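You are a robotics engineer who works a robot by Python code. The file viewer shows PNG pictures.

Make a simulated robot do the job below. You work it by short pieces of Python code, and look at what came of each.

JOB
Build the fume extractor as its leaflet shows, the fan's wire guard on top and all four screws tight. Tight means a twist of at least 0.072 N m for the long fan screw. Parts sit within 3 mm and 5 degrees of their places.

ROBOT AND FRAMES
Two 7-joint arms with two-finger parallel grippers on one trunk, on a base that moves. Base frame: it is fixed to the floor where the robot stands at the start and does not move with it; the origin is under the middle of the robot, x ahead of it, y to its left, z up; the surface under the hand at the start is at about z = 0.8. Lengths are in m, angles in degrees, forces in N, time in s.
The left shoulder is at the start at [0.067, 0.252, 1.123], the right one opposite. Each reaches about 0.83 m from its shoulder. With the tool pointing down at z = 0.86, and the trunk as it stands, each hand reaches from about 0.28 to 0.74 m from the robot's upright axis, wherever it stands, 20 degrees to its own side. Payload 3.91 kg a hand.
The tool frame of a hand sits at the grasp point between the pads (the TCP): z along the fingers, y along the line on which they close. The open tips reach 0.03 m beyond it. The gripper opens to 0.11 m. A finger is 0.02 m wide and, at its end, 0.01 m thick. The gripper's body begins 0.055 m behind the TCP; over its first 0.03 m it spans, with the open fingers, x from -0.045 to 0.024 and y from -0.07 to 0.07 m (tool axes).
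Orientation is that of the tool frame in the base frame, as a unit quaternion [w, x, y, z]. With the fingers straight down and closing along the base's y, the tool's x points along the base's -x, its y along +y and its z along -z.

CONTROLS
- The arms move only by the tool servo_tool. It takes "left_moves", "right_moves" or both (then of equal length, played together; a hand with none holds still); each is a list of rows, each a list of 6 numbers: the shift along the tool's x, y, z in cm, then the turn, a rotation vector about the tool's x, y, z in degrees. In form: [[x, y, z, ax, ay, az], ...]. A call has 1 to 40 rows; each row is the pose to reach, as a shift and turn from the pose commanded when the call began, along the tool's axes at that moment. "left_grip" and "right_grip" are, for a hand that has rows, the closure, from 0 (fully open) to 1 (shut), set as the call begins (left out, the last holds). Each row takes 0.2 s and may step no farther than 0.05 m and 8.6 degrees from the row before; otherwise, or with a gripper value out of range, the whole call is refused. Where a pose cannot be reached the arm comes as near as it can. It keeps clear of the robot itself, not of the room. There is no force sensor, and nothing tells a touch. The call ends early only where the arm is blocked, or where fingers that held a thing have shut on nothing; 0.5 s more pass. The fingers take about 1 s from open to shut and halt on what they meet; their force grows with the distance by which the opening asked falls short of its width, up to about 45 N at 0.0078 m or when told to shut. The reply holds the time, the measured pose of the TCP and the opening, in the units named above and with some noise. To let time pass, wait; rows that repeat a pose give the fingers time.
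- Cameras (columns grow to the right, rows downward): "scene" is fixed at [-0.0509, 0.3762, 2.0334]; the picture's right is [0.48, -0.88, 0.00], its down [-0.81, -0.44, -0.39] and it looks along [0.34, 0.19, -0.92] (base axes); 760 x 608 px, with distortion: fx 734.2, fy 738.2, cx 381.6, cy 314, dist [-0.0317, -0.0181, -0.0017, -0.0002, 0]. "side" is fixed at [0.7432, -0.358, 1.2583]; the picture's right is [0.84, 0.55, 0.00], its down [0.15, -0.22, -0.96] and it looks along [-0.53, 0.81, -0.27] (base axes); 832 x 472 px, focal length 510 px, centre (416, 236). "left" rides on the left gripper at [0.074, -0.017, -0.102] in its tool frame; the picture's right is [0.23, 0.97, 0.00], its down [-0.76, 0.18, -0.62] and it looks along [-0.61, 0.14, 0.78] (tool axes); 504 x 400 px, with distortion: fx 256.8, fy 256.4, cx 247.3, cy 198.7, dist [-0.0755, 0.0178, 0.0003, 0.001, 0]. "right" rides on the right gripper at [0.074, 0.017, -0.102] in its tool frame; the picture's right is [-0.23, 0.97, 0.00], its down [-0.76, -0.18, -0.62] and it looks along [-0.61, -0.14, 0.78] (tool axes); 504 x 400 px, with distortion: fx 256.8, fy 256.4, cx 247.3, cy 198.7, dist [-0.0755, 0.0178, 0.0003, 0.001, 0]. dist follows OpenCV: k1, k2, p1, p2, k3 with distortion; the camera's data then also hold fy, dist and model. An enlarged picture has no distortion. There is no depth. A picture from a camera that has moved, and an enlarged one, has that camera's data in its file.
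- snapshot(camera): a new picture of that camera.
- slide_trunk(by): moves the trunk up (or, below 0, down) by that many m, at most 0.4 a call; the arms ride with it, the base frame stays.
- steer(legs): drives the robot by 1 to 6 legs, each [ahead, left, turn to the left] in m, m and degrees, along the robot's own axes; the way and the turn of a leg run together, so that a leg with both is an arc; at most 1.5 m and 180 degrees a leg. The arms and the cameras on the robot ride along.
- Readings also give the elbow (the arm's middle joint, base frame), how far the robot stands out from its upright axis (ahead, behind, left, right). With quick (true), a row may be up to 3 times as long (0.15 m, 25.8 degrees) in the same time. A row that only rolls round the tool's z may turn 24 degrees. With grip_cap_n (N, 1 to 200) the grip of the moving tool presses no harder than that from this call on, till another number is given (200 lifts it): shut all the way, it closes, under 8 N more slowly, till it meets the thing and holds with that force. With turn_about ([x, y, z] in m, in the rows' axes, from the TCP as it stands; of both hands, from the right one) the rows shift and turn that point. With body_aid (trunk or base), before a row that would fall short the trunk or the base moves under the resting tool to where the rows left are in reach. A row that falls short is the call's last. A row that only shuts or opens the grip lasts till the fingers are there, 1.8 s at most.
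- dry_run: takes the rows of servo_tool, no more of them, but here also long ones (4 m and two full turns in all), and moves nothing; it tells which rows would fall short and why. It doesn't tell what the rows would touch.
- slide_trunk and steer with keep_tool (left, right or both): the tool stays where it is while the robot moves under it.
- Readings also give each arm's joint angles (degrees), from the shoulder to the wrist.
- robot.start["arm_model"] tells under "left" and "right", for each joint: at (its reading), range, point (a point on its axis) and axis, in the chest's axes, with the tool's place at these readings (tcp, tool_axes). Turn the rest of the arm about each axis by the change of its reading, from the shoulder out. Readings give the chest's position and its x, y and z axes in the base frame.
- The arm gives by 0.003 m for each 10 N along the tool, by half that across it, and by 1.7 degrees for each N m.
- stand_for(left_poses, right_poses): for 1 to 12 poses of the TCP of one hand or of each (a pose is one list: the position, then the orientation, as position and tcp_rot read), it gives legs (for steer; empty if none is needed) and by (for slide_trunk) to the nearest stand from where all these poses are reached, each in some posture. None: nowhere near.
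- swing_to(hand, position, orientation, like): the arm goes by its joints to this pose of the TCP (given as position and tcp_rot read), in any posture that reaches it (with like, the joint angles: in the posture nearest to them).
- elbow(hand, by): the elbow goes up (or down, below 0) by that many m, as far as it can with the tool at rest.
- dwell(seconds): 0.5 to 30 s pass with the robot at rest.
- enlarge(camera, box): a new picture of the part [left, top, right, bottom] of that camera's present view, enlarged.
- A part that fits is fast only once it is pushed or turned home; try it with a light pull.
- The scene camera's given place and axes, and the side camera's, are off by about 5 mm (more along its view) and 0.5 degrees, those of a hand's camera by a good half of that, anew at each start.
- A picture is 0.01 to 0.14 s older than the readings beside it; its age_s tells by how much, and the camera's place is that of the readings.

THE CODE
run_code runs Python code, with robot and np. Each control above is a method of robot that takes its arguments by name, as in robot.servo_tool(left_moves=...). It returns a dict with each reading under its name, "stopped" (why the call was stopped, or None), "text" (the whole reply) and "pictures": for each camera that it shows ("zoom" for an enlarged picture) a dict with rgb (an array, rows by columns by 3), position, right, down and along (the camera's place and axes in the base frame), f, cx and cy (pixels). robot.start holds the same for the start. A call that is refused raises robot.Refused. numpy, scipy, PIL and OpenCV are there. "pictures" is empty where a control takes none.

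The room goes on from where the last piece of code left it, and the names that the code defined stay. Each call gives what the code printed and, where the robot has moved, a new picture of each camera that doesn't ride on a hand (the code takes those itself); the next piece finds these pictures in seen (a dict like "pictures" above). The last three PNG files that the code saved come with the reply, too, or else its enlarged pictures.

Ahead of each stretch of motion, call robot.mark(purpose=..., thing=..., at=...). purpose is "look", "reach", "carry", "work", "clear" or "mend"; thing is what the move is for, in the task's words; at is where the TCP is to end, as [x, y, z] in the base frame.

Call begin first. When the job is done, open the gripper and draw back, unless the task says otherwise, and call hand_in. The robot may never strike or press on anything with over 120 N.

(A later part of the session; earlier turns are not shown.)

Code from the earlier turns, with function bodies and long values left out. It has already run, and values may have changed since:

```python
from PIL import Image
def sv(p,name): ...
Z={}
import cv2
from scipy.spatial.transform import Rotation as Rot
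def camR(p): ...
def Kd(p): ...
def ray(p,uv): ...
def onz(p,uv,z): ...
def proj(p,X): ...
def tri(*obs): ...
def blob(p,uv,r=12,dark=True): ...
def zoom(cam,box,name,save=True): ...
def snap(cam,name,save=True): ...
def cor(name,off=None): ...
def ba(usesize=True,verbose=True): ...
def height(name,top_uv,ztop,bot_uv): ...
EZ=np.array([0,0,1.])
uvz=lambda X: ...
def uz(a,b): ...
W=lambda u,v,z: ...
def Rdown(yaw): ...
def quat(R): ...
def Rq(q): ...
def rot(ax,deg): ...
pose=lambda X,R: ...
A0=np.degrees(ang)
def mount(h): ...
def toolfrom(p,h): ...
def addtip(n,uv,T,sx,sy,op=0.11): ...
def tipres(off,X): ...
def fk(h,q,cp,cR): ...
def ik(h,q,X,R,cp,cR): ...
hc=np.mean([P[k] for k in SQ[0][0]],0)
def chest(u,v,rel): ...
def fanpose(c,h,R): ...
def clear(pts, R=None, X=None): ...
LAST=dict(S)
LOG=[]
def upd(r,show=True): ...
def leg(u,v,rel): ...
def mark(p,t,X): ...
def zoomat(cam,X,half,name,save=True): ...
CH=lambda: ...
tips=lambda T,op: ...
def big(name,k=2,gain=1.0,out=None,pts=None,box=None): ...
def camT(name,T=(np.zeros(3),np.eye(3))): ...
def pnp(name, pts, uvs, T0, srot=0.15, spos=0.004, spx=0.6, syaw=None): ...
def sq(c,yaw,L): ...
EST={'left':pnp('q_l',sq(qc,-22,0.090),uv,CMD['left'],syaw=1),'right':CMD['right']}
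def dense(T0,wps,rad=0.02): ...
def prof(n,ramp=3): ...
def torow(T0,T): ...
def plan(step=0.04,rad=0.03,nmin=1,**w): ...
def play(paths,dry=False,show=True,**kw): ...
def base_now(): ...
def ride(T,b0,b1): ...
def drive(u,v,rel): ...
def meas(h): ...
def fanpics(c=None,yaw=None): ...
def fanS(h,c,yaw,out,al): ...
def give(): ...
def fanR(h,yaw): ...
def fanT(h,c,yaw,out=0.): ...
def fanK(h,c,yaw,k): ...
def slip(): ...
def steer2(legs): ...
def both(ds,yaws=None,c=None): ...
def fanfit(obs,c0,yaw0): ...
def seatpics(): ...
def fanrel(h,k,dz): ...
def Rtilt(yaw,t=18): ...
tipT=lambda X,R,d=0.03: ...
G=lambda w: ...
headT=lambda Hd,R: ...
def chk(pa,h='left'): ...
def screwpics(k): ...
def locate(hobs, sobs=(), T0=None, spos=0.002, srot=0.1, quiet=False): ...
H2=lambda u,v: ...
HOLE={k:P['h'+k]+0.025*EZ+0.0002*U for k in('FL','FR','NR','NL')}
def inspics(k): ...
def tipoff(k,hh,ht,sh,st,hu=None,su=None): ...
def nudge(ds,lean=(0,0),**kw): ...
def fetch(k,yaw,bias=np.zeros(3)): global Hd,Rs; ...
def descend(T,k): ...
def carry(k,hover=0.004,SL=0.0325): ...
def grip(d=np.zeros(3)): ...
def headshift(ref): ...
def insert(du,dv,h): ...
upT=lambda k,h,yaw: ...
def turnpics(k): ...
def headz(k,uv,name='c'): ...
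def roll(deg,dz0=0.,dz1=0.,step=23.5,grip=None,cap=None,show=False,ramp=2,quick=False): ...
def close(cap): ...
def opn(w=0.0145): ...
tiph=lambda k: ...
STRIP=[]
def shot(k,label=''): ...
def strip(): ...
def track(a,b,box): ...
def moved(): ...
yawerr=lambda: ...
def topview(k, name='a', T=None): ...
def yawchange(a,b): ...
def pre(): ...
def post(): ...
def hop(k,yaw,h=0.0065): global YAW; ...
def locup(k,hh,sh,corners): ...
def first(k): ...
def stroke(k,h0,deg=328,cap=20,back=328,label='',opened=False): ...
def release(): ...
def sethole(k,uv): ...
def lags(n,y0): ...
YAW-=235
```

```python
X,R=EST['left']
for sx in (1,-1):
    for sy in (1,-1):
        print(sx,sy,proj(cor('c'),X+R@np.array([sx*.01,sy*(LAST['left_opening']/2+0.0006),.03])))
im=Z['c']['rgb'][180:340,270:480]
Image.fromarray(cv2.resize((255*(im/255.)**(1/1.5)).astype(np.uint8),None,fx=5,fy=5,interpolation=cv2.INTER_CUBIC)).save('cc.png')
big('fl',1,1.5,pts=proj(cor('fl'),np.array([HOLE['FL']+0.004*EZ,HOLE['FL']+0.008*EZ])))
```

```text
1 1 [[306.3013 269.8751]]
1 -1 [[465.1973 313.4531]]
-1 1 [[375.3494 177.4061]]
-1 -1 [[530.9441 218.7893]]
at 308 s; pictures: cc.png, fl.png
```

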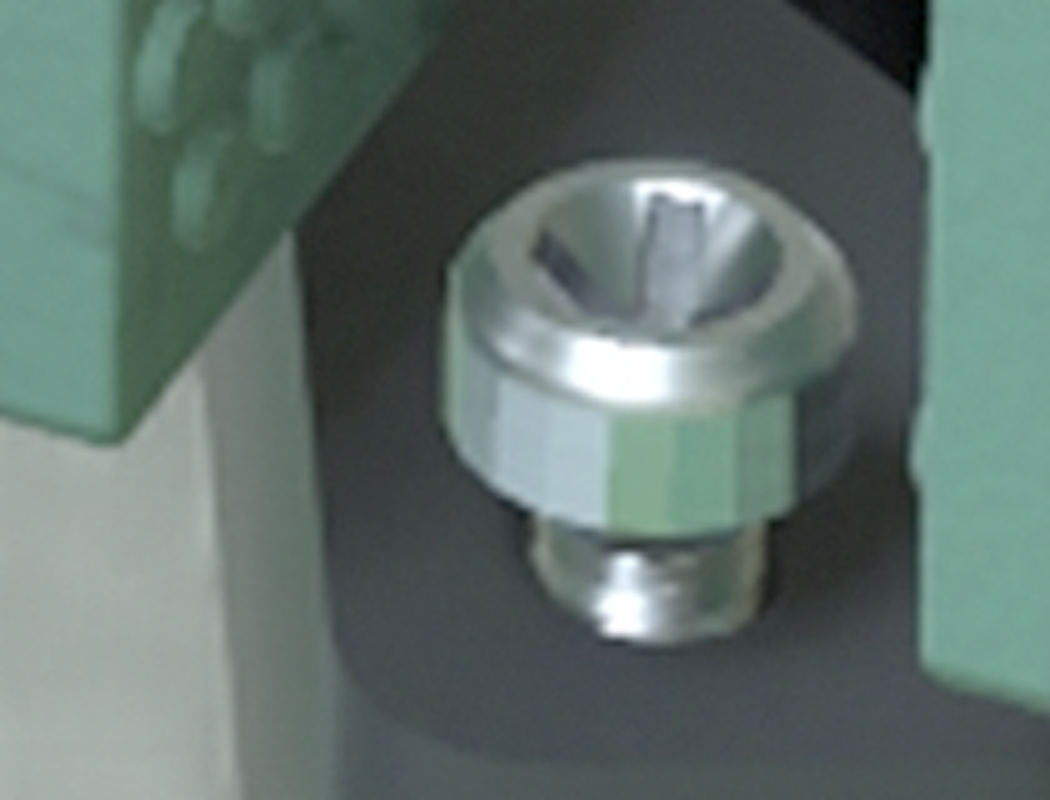

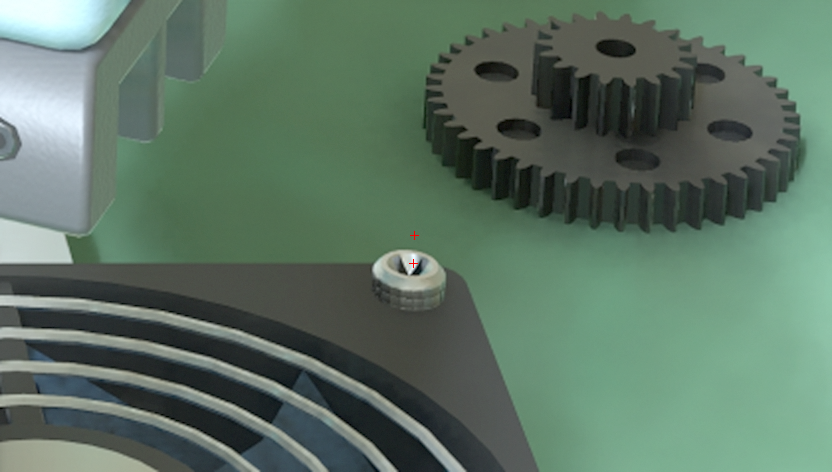

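```python
sethole('NR',(401,231))
T=locup('NR',(505,481),(401,231),{(1,1):(294,268.6),(1,-1):(454.4,313.6)})
print(uvz(EST['left'][0]),uvz(HOLE['NR']),YAW)
```

```text
screw moved [-2.0627  0.2283  8.02  ]
head top [0.   0.   8.02]
loc shift [-0.69  0.31  1.3 ] vs EST [-1.56 -0.52  0.4 ] rot vs EST [ 0.23 -0.12  0.05] res [ 0.9 -0.2 -0.3  0.7 -1.3 -0.5]
tip centre - screw [ 0.6158 -0.6832  6.8977]
[ 0.4647 -0.1257  0.9018] [ 0.4641 -0.125   0.8649] 97.83152665770689
at 308 s; pictures: none, as the robot has not moved
```

```python
STRIP.clear()
first('NR'); stroke('NR',0.0024,label='2'); stroke('NR',0.0022,label='3'); stroke('NR',0.002,label='4'); stroke('NR',0.0019,label='5')
strip(); moved()
```

```text
EXTRA {"left joints allow a turn about the tool's z of": [330.0, -10.0]}
t 312.9 base [-0.0018, 0.0852, 18.8] chest z 1.1334
left uvz [ 0.4649 -0.1257  0.896 ] read-cam [-0.4  0.3 -1.4] [-0.1  -0.06  0.06] open 0.0079 q [116.2, 0.1, -95.1, 85.0, 88.7, -84.6, -164.1] elb [0.488 0.182 1.112] [0.087, 0.668]
t 321.3 base [-0.0018, 0.0852, 18.8] chest z 1.1319
left uvz [ 0.4641 -0.1255  0.8973] read-cam [-0.7 -0.3 -1.6] [-0.04  0.01  0.06] open 0.0077 q [116.9, 0.1, -95.1, 85.2, 89.1, -84.6, -164.0] elb [0.488 0.181 1.114] [0.087, 0.669]
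t 329.8 base [-0.0018, 0.0852, 18.8] chest z 1.1331
left uvz [ 0.464  -0.1268  0.8961] read-cam [-0.3 -0.6 -0.6] [-0.11 -0.12  0.04] open 0.0081 q [116.1, -0.1, -94.6, 84.9, 88.4, -85.2, -164.2] elb [0.488 0.182 1.111] [0.087, 0.668]
t 338.2 base [-0.0019, 0.0851, 18.8] chest z 1.136
left uvz [ 0.4643 -0.1268  0.8961] read-cam [-0.2  1.3 -1.6] [ 0.09  0.07 -0.12] open 0.0078 q [116.1, 0.1, -95.1, 84.9, 88.7, -84.5, -164.4] elb [0.488 0.182 1.115] [0.088, 0.668]
t 346.8 base [-0.0018, 0.0851, 18.8] chest z 1.1332
left uvz [ 0.4647 -0.1258  0.8953] read-cam [-1.  -0.9 -0.5] [-0.09  0.13 -0.07] open 0.0075 q [116.3, -0.1, -95.1, 84.9, 88.7, -84.7, -164.3] elb [0.488 0.182 1.112] [0.087, 0.668]
px (0.25 mm): hub (-2.3, 0.6, 0.93) near rings (-2.6, 0.6, 0.95) bracket NR (-6.8, -0.6, 0.97) bracket FR (-4.8, 3.6, 0.98)
at 347 s; pictures: scene, side, strip0.png, strip1.png, strip2.png
```

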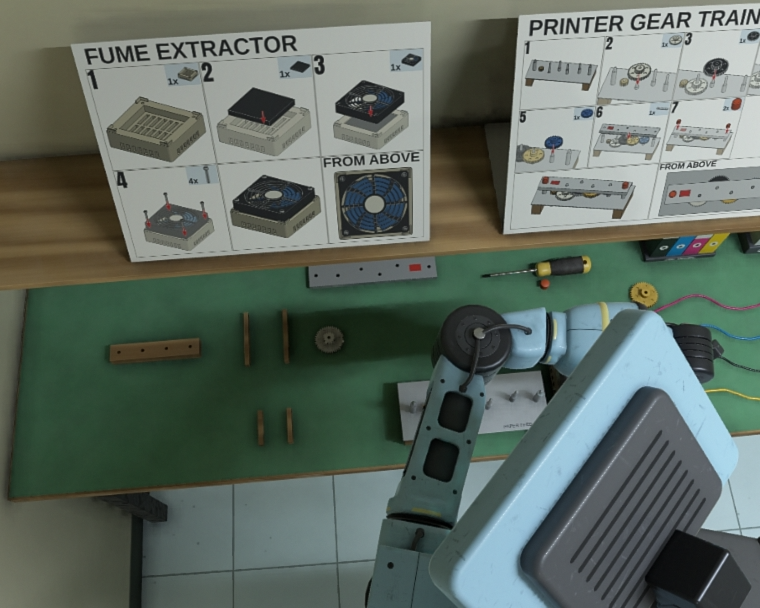

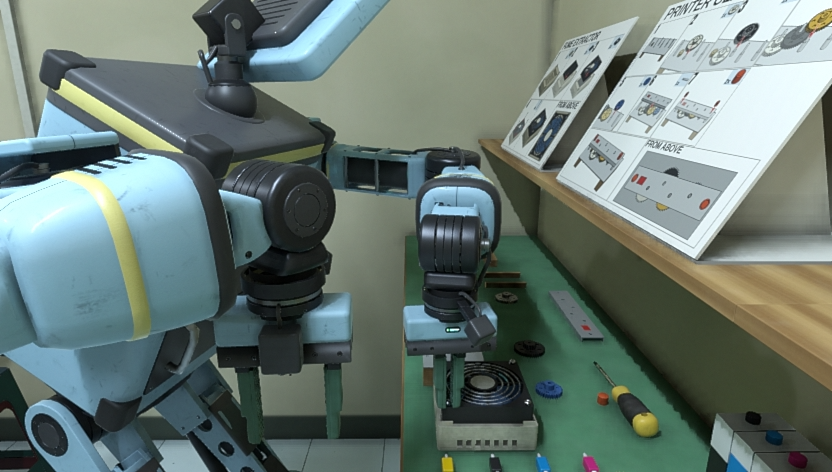

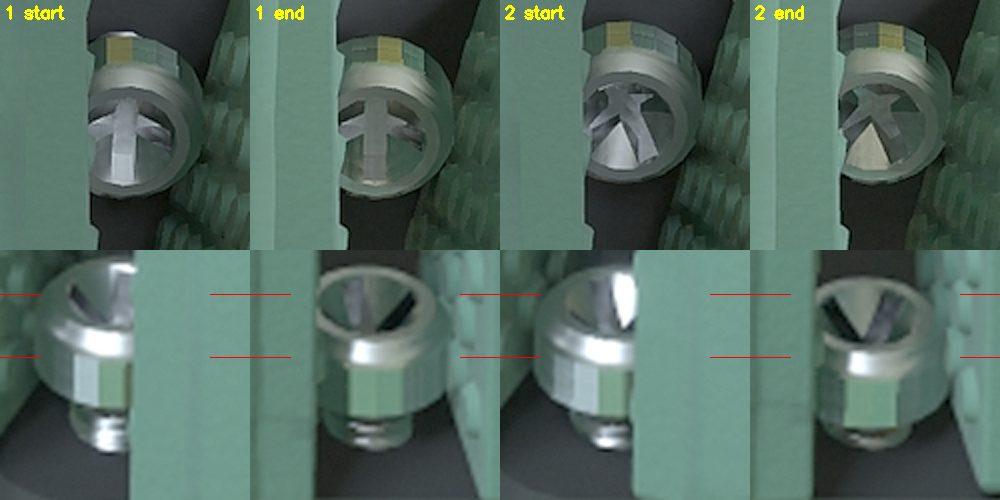

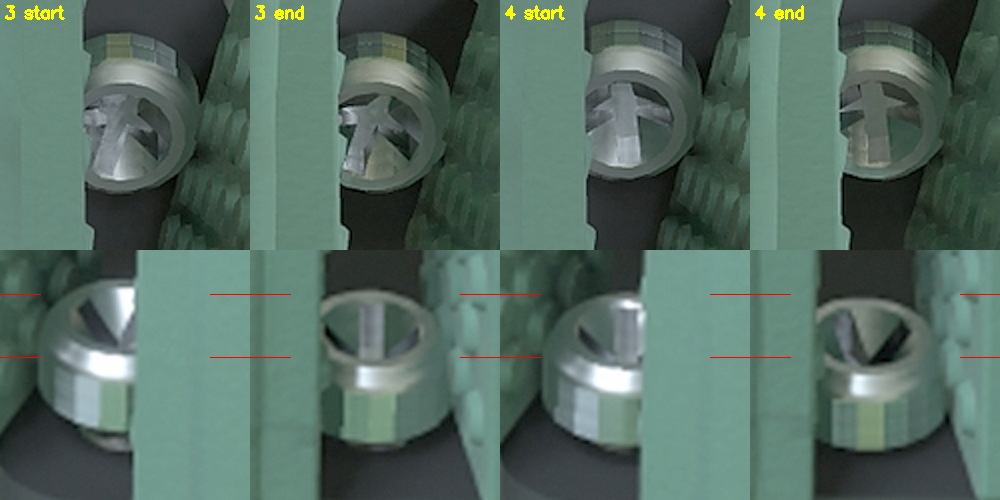

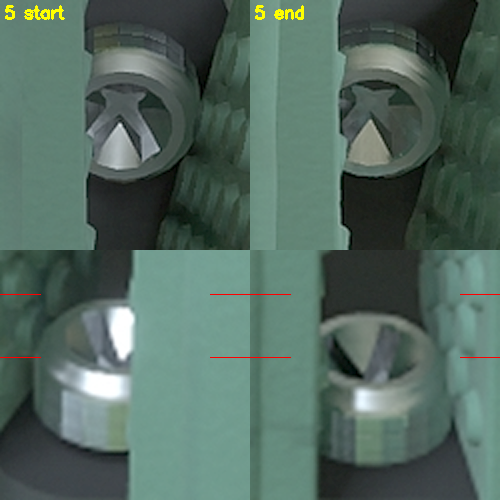

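```python
stroke('NR',0.0016,deg=240,back=240,cap=45,label='6')
lags(8,YAW-328)
strip(); moved()
zoomat('side',HOLE['NR']+0.008*EZ,35,'c',False);big('c',1,1.5,pts=proj(cor('c'),np.array([HOLE['NR']+0.004*EZ,HOLE['NR']+0.008*EZ])))
```

```text
t 353.9 base [-0.0019, 0.0852, 18.8] chest z 1.1349
left uvz [ 0.4642 -0.1264  0.8962] read-cam [-0.2 -0.1 -0.4] [-0.06 -0.14  0.09] open 0.0079 q [115.7, -0.1, -94.6, 84.7, 88.2, -85.2, -164.2] elb [0.489 0.18  1.111] [0.087, 0.67]
(342.4, 0.0146, 32.33, 32.33) (343.2, 0.0077, 32.21, 32.23) (350.4, 0.015, 120.23, 120.25) (350.9, 0.0078, 120.18, 120.15) 
px (0.25 mm): hub (-3.4, 1.3, 0.93) near rings (-4.3, 1.3, 0.95) bracket NR (-8.8, -0.2, 0.98) bracket FR (-6.6, 4.6, 0.98)
at 354 s; pictures: scene, side, strip0.png, c.png
```

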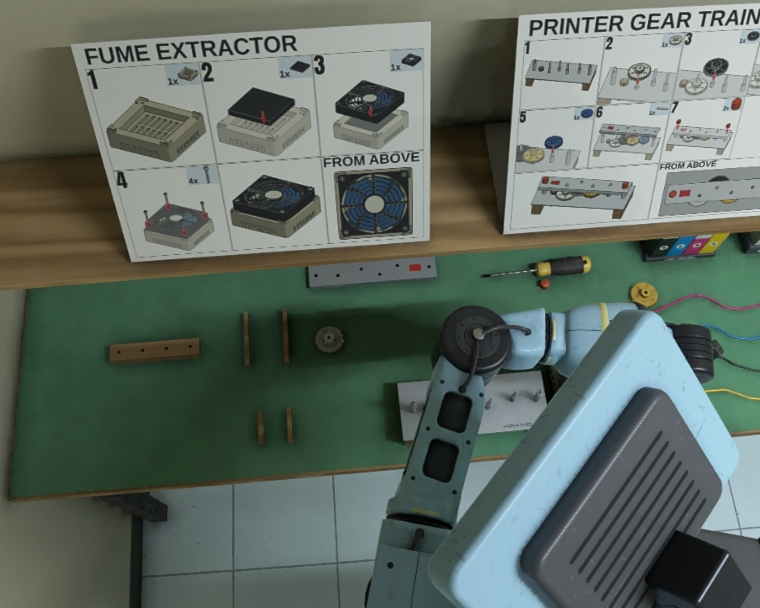

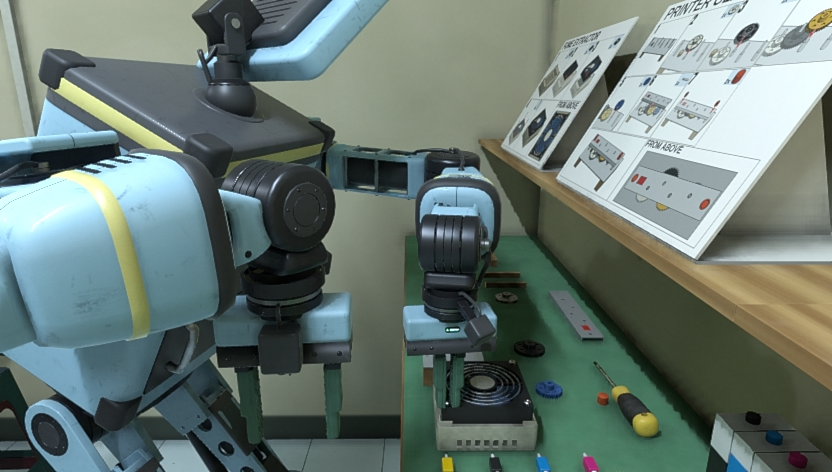

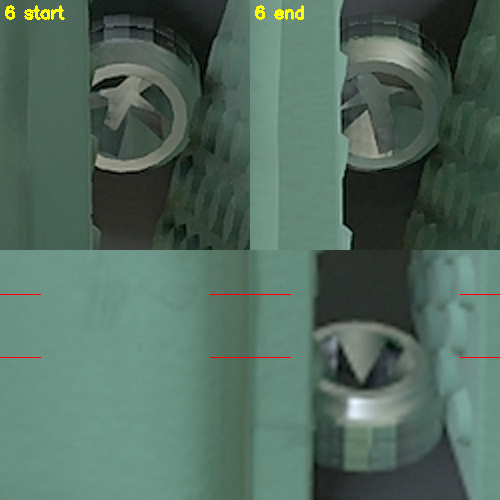

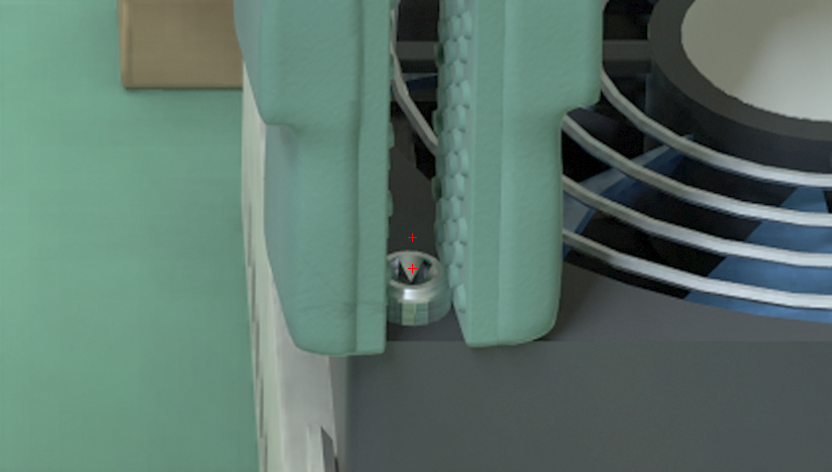

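```python
def lag_now(y0,n=30):
    o=[]
    for i in range(n):
        l=robot.snapshot(camera='left')
        if 'left_tcp_rot' not in l: print(l.keys());return
        R=Rq(l['left_tcp_rot']);o.append(((y0-np.degrees(np.arctan2(-R[0,1],R[1,1]))+180)%360-180,l['left_joint angles'][6],l['clock']))
    o=np.array(o);print(o.mean(0),o.std(0))
y0=YAW-328
for l,T in LOG[-22:]:
    R=Rot.from_matrix([Rq(l['left_tcp_rot']),T['left'][1]]).mean().as_matrix();R2=fk('left',l['left_joint angles'],np.zeros(3),np.array(LAST['chest axes']).T)[1]
    f=lambda R:round(float((y0-np.degrees(np.arctan2(-R[0,1],R[1,1]))+180)%360-180),2)
    if abs(f(R))<5: print(l['clock'],l['left_opening'],f(R),f(R2))
print(LAST['text'])
```

```text
312.9 0.0079 0.43 0.29
313.4 0.015 0.45 0.39
321.3 0.0077 0.43 0.36
321.8 0.0151 0.28 0.16
329.8 0.0081 0.42 0.5
330.3 0.0148 0.22 0.31
338.2 0.0078 0.6 0.49
338.7 0.0146 0.16 0.2
346.8 0.0075 0.62 0.59
347.3 0.015 0.43 0.3
353.9 0.0079 0.29 0.32
clock: 353.9
left_position: [0.4558, 0.1533, 0.8958]
left_tcp_rot: [-0.001, 0.905, -0.426, 0.002]
left_opening: 0.0079
left_joint angles: [115.7, -0.1, -94.6, 84.7, 88.2, -85.2, -164.2]
left_elbow: [0.306, 0.42, 1.1107]
right_position: [0.4247, -0.0801, 0.9804]
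right_tcp_rot: [0.001, 0.434, 0.901, 0.002]
right_opening: 0.0595
right_joint angles: [124.2, 71.7, -87.3, 137.0, -82.2, 94.4, -44.3]
right_elbow: [0.3645, -0.3814, 1.141]
left joints allow a turn about the tool's z of: [0.0, -340.0]
trunk travel left (down, up): [-0.388, 0.126]
robot x, y, heading: [-0.0019, 0.0852, 18.8]
stands out: [0.521, 0.295, 0.307, 0.623]
chest position: [0.0449, 0.0994, 1.1349]
chest axes: [[0.8385, 0.2835, -0.4653], [-0.3203, 0.9473, 0.0], [0.4408, 0.149, 0.8851]]
at 354 s; pictures: none, as the robot has not moved
```

```python
X,R=EST['left'];y1=YAW-328
Xe=W(0.37,0.03,0.99)
pa=plan(0.035,0.025,left=[(X+0.05*EZ,R),(Xe,Rdown(y1+45))])
chk(pa);play(pa,dry=True)
for T in pa['left']: print(uvz(T[0]), np.round(torow(EST['left'],T),1))
```

```text
rows 12 min shelf gap 0.071 q end [126.  22. -87. 128. 100. -90. -97.]
dry 12 every row is in reach
[ 0.4641 -0.125   0.9027] [ 0.   0.  -0.7  0.   0.   0. ]
[ 0.4641 -0.125   0.9206] [ 0.   0.  -2.5  0.   0.   0. ]
[ 0.4611 -0.1201  0.9429] [-0.5  0.2 -4.7  0.   0.  -0.7]
[ 0.4505 -0.1026  0.9523] [-2.4  1.1 -5.6  0.   0.  -6.5]
[ 0.4383 -0.0826  0.9581] [ -4.5   2.1  -6.2   0.    0.  -12.3]
[ 0.4261 -0.0625  0.9638] [ -6.6   3.1  -6.8   0.    0.  -18.2]
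[ 0.4139 -0.0424  0.9695] [ -8.7   4.1  -7.3   0.    0.  -24. ]
[ 0.4017 -0.0223  0.9752] [-10.9   5.1  -7.9   0.    0.  -29.8]
[ 0.3895 -0.0022  0.9809] [-13.    6.1  -8.5   0.    0.  -35.7]
[0.3789 0.0153 0.9858] [-14.8   7.   -9.    0.    0.  -40.7]
[0.3724 0.026  0.9889] [-16.    7.5  -9.3   0.    0.  -43.8]
[0.37 0.03 0.99] [-16.4   7.7  -9.4   0.    0.  -45. ]
at 354 s; pictures: scene, side
```

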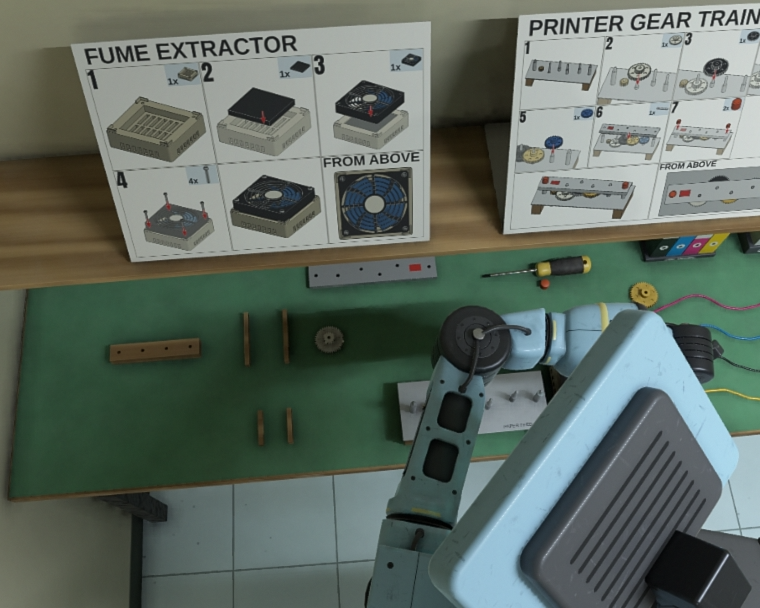

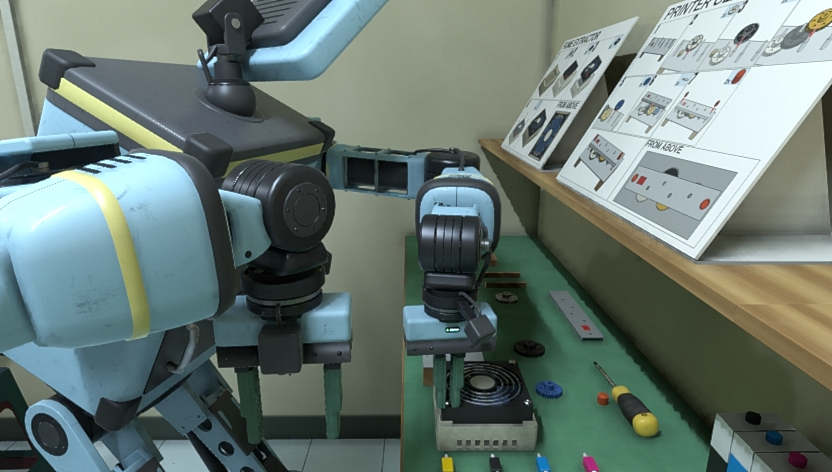

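```python
mark('clear','screw',Xe)
opn()
play(pa,left_grip=G(0.06))
YAW=y1+45
zoomat('side',hc+0.01*EZ,75,'fin',False);big('fin',2,1.5)
ims=[]
for k in ['NL','FL','NR','FR']:
    zoomat('side',HOLE[k]+0.004*EZ,35,'c',False)
    im=(255*(Z['c']['rgb']/255.)**(1/1.5)).astype(np.uint8).copy()
    P=proj(cor('c'),np.array([HOLE[k]+0.004*EZ,HOLE[k]+0.008*EZ]))
    for u,v in P: cv2.line(im,(int(u)-110,int(v)),(int(u)-70,int(v)),(255,0,0),1);cv2.line(im,(int(u)+70,int(v)),(int(u)+110,int(v)),(255,0,0),1)
    u,v=P[0].astype(int);c=cv2.resize(im[v-90:v+110,u-125:u+125],None,fx=2,fy=2,interpolation=cv2.INTER_CUBIC);cv2.putText(c,k,(5,25),0,0.8,(255,255,0),2);ims.append(c)
Image.fromarray(np.vstack([np.hstack(ims[:2]),np.hstack(ims[2:])])).save('heads.png')
s0=robot.start['pictures'];s1={c:robot.snapshot(camera=c)['pictures'][c]['rgb'] for c in('scene','side')}
A=np.hstack([s0['scene']['rgb'],s1['scene']]);B=cv2.resize(np.hstack([s0['side']['rgb'],s1['side']]),(A.shape[1],431))
Image.fromarray(np.vstack([A,B])).save('cmp.png')
```

```text
t 357.5 base [-0.0018, 0.0852, 18.8] chest z 1.1345
left uvz [0.3681 0.031  0.9886] read-cam [ 1.   0.6 -1.4] [0.08 0.   0.16] open 0.0601 q [127.2, 22.1, -88.0, 128.5, 100.0, -88.8, -97.6] elb [0.506 0.308 1.178] [0.073, 0.542]
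EXTRA {"left joints allow a turn about the tool's z of": [70.0, -290.0]}
at 357 s; pictures: scene, side, fin.png, heads.png, cmp.png
```

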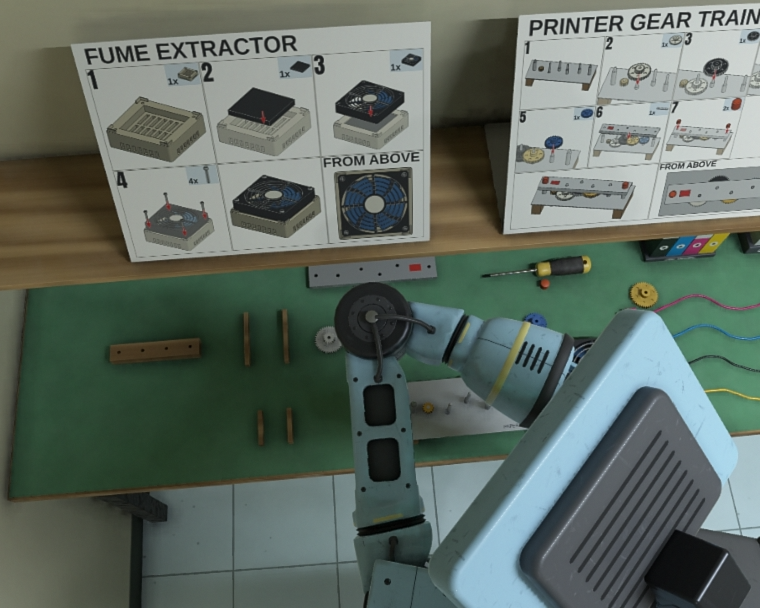

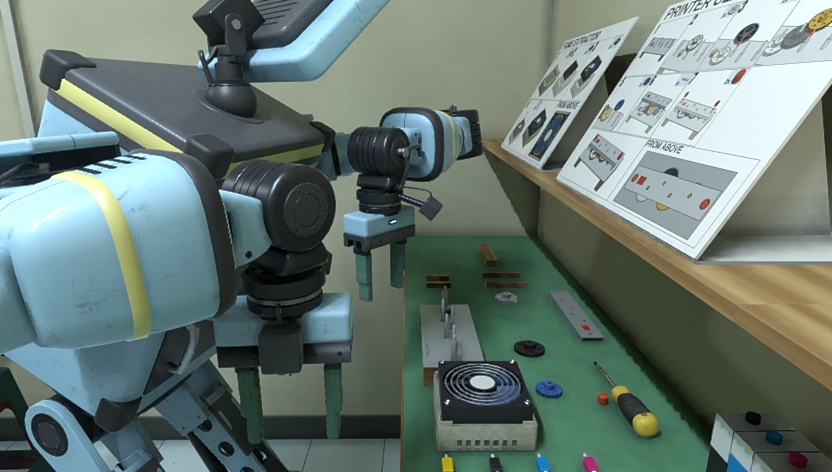

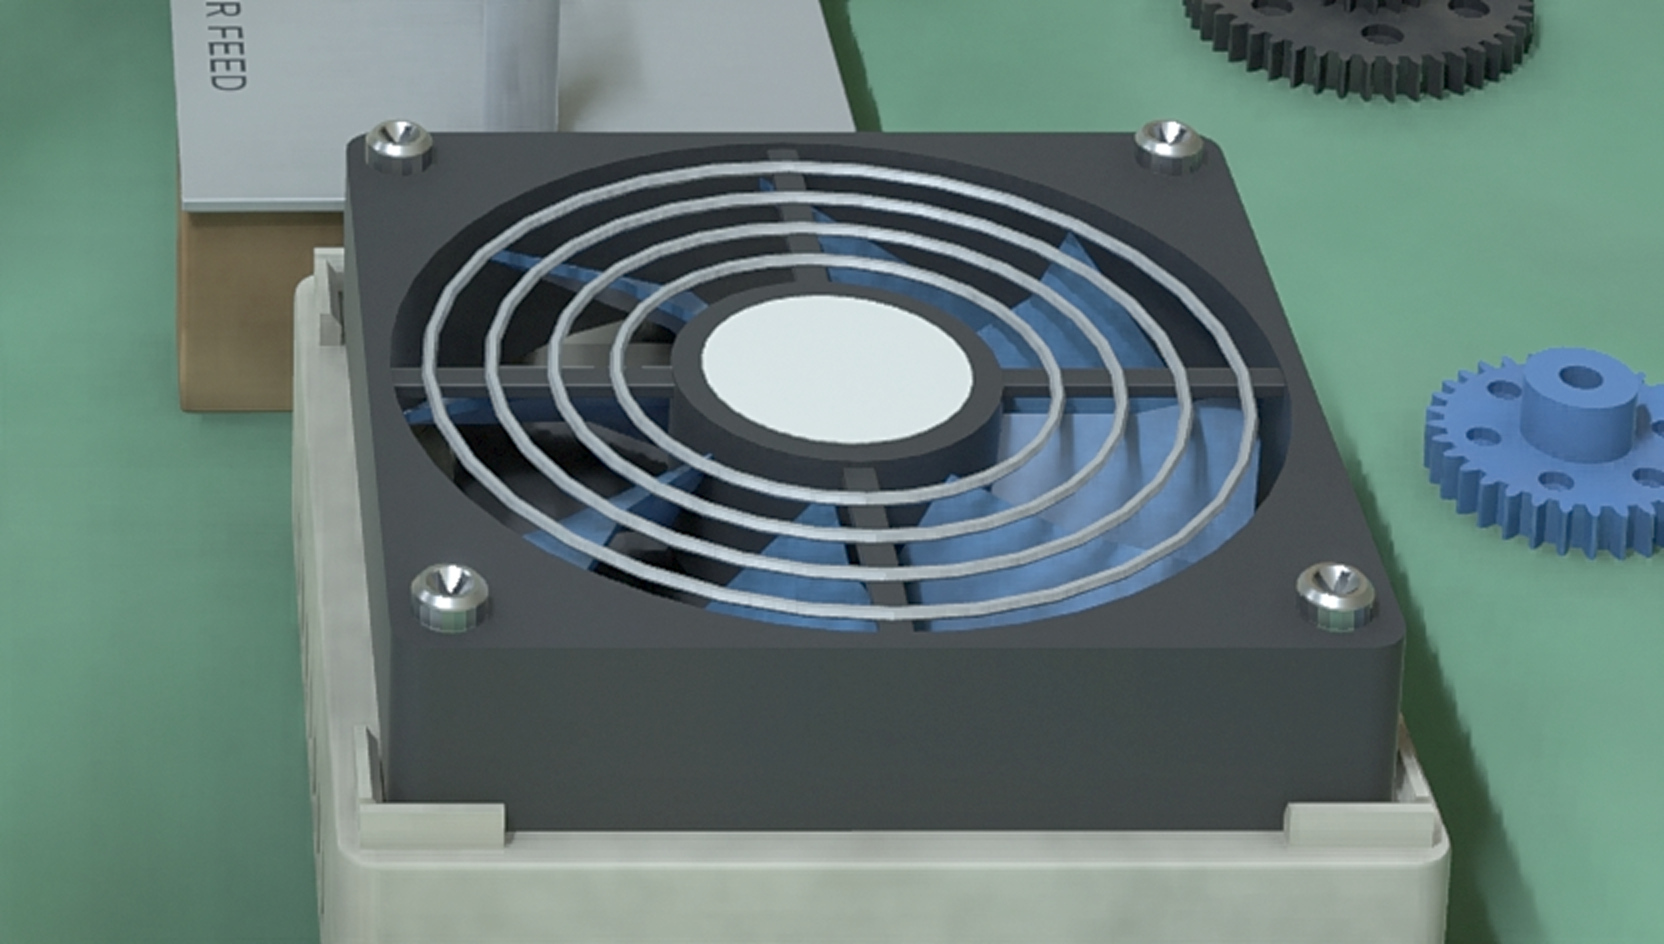

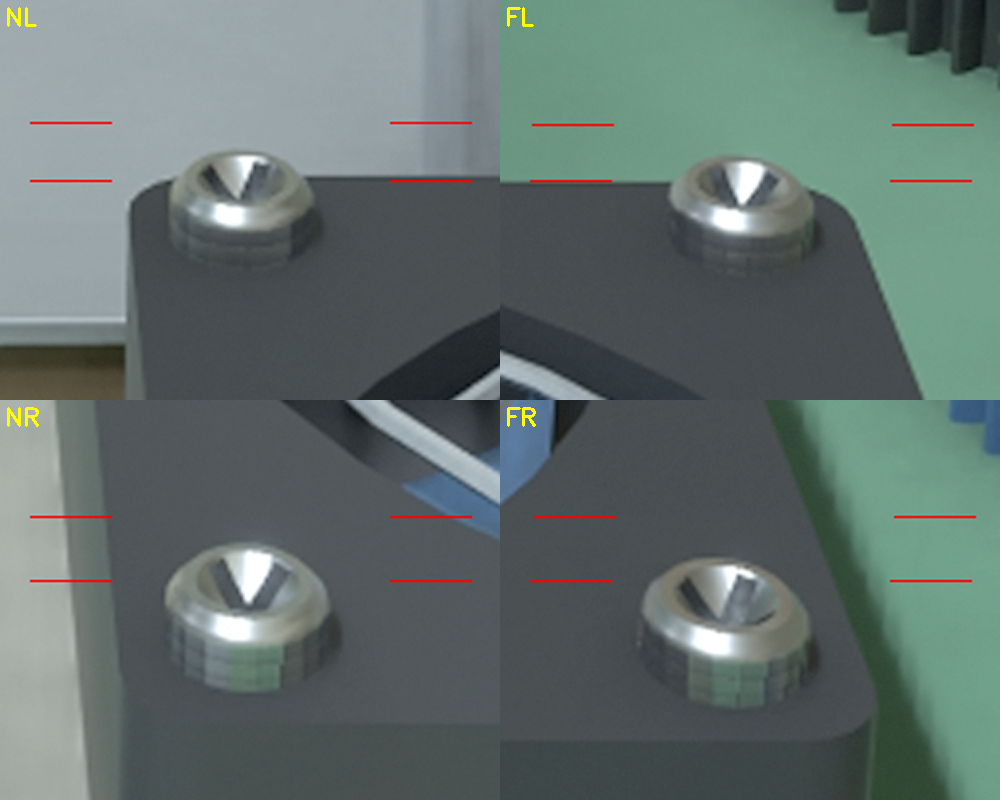

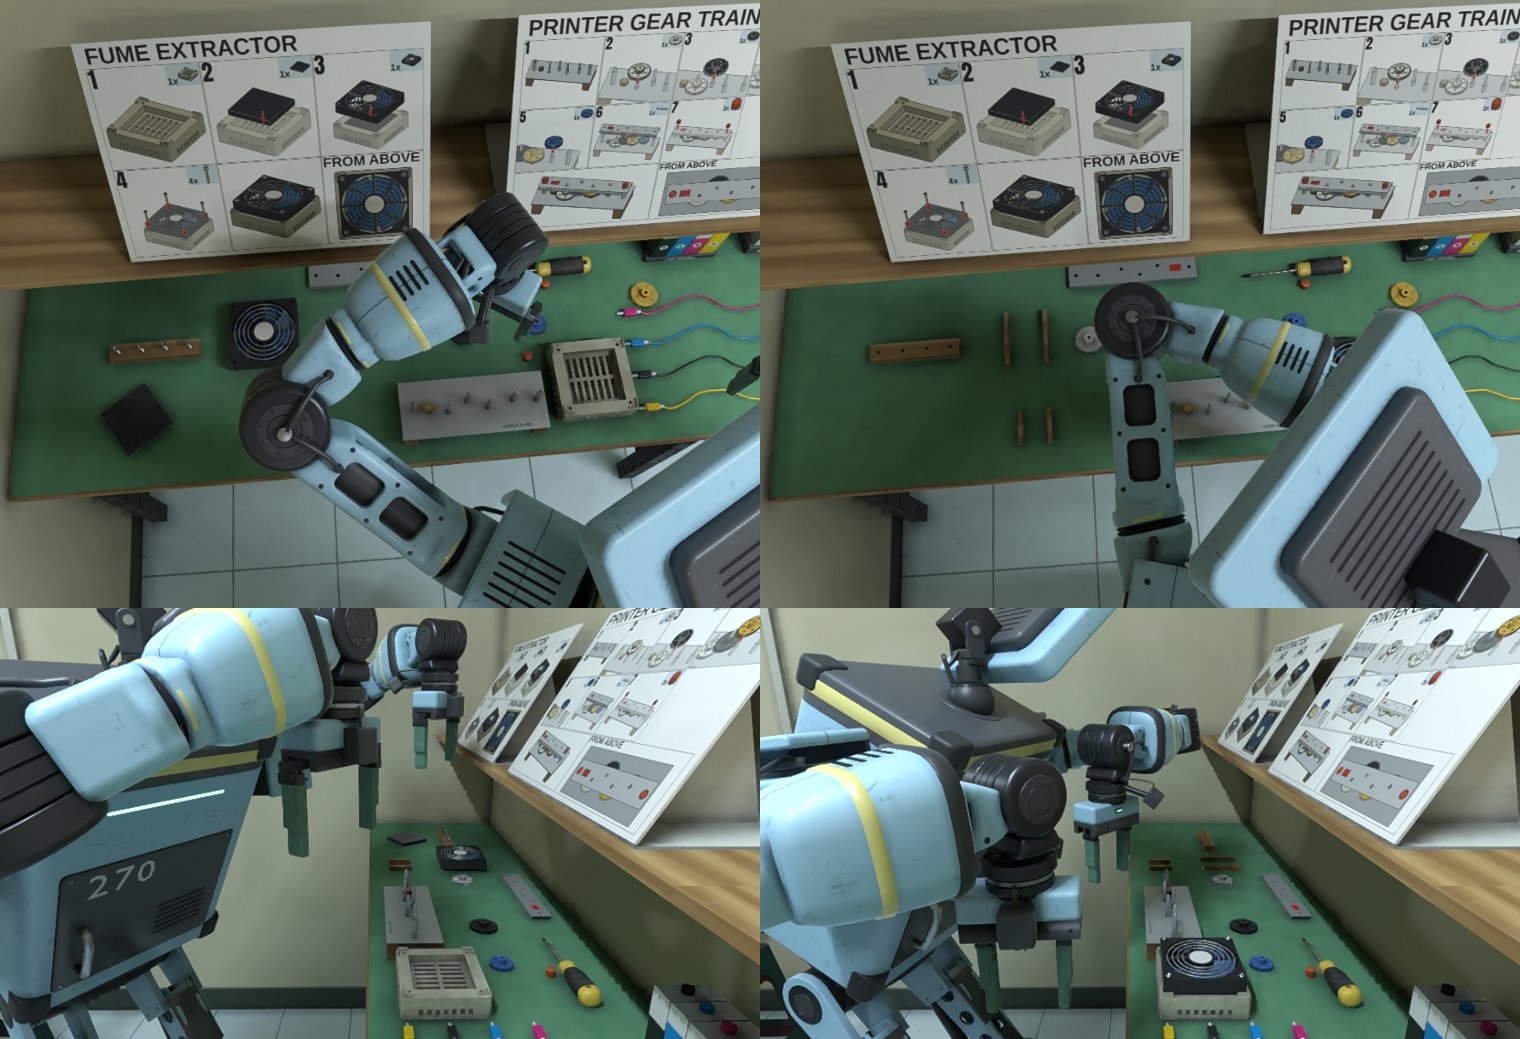

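Request:
hand_in()

```text
Handed in.
```

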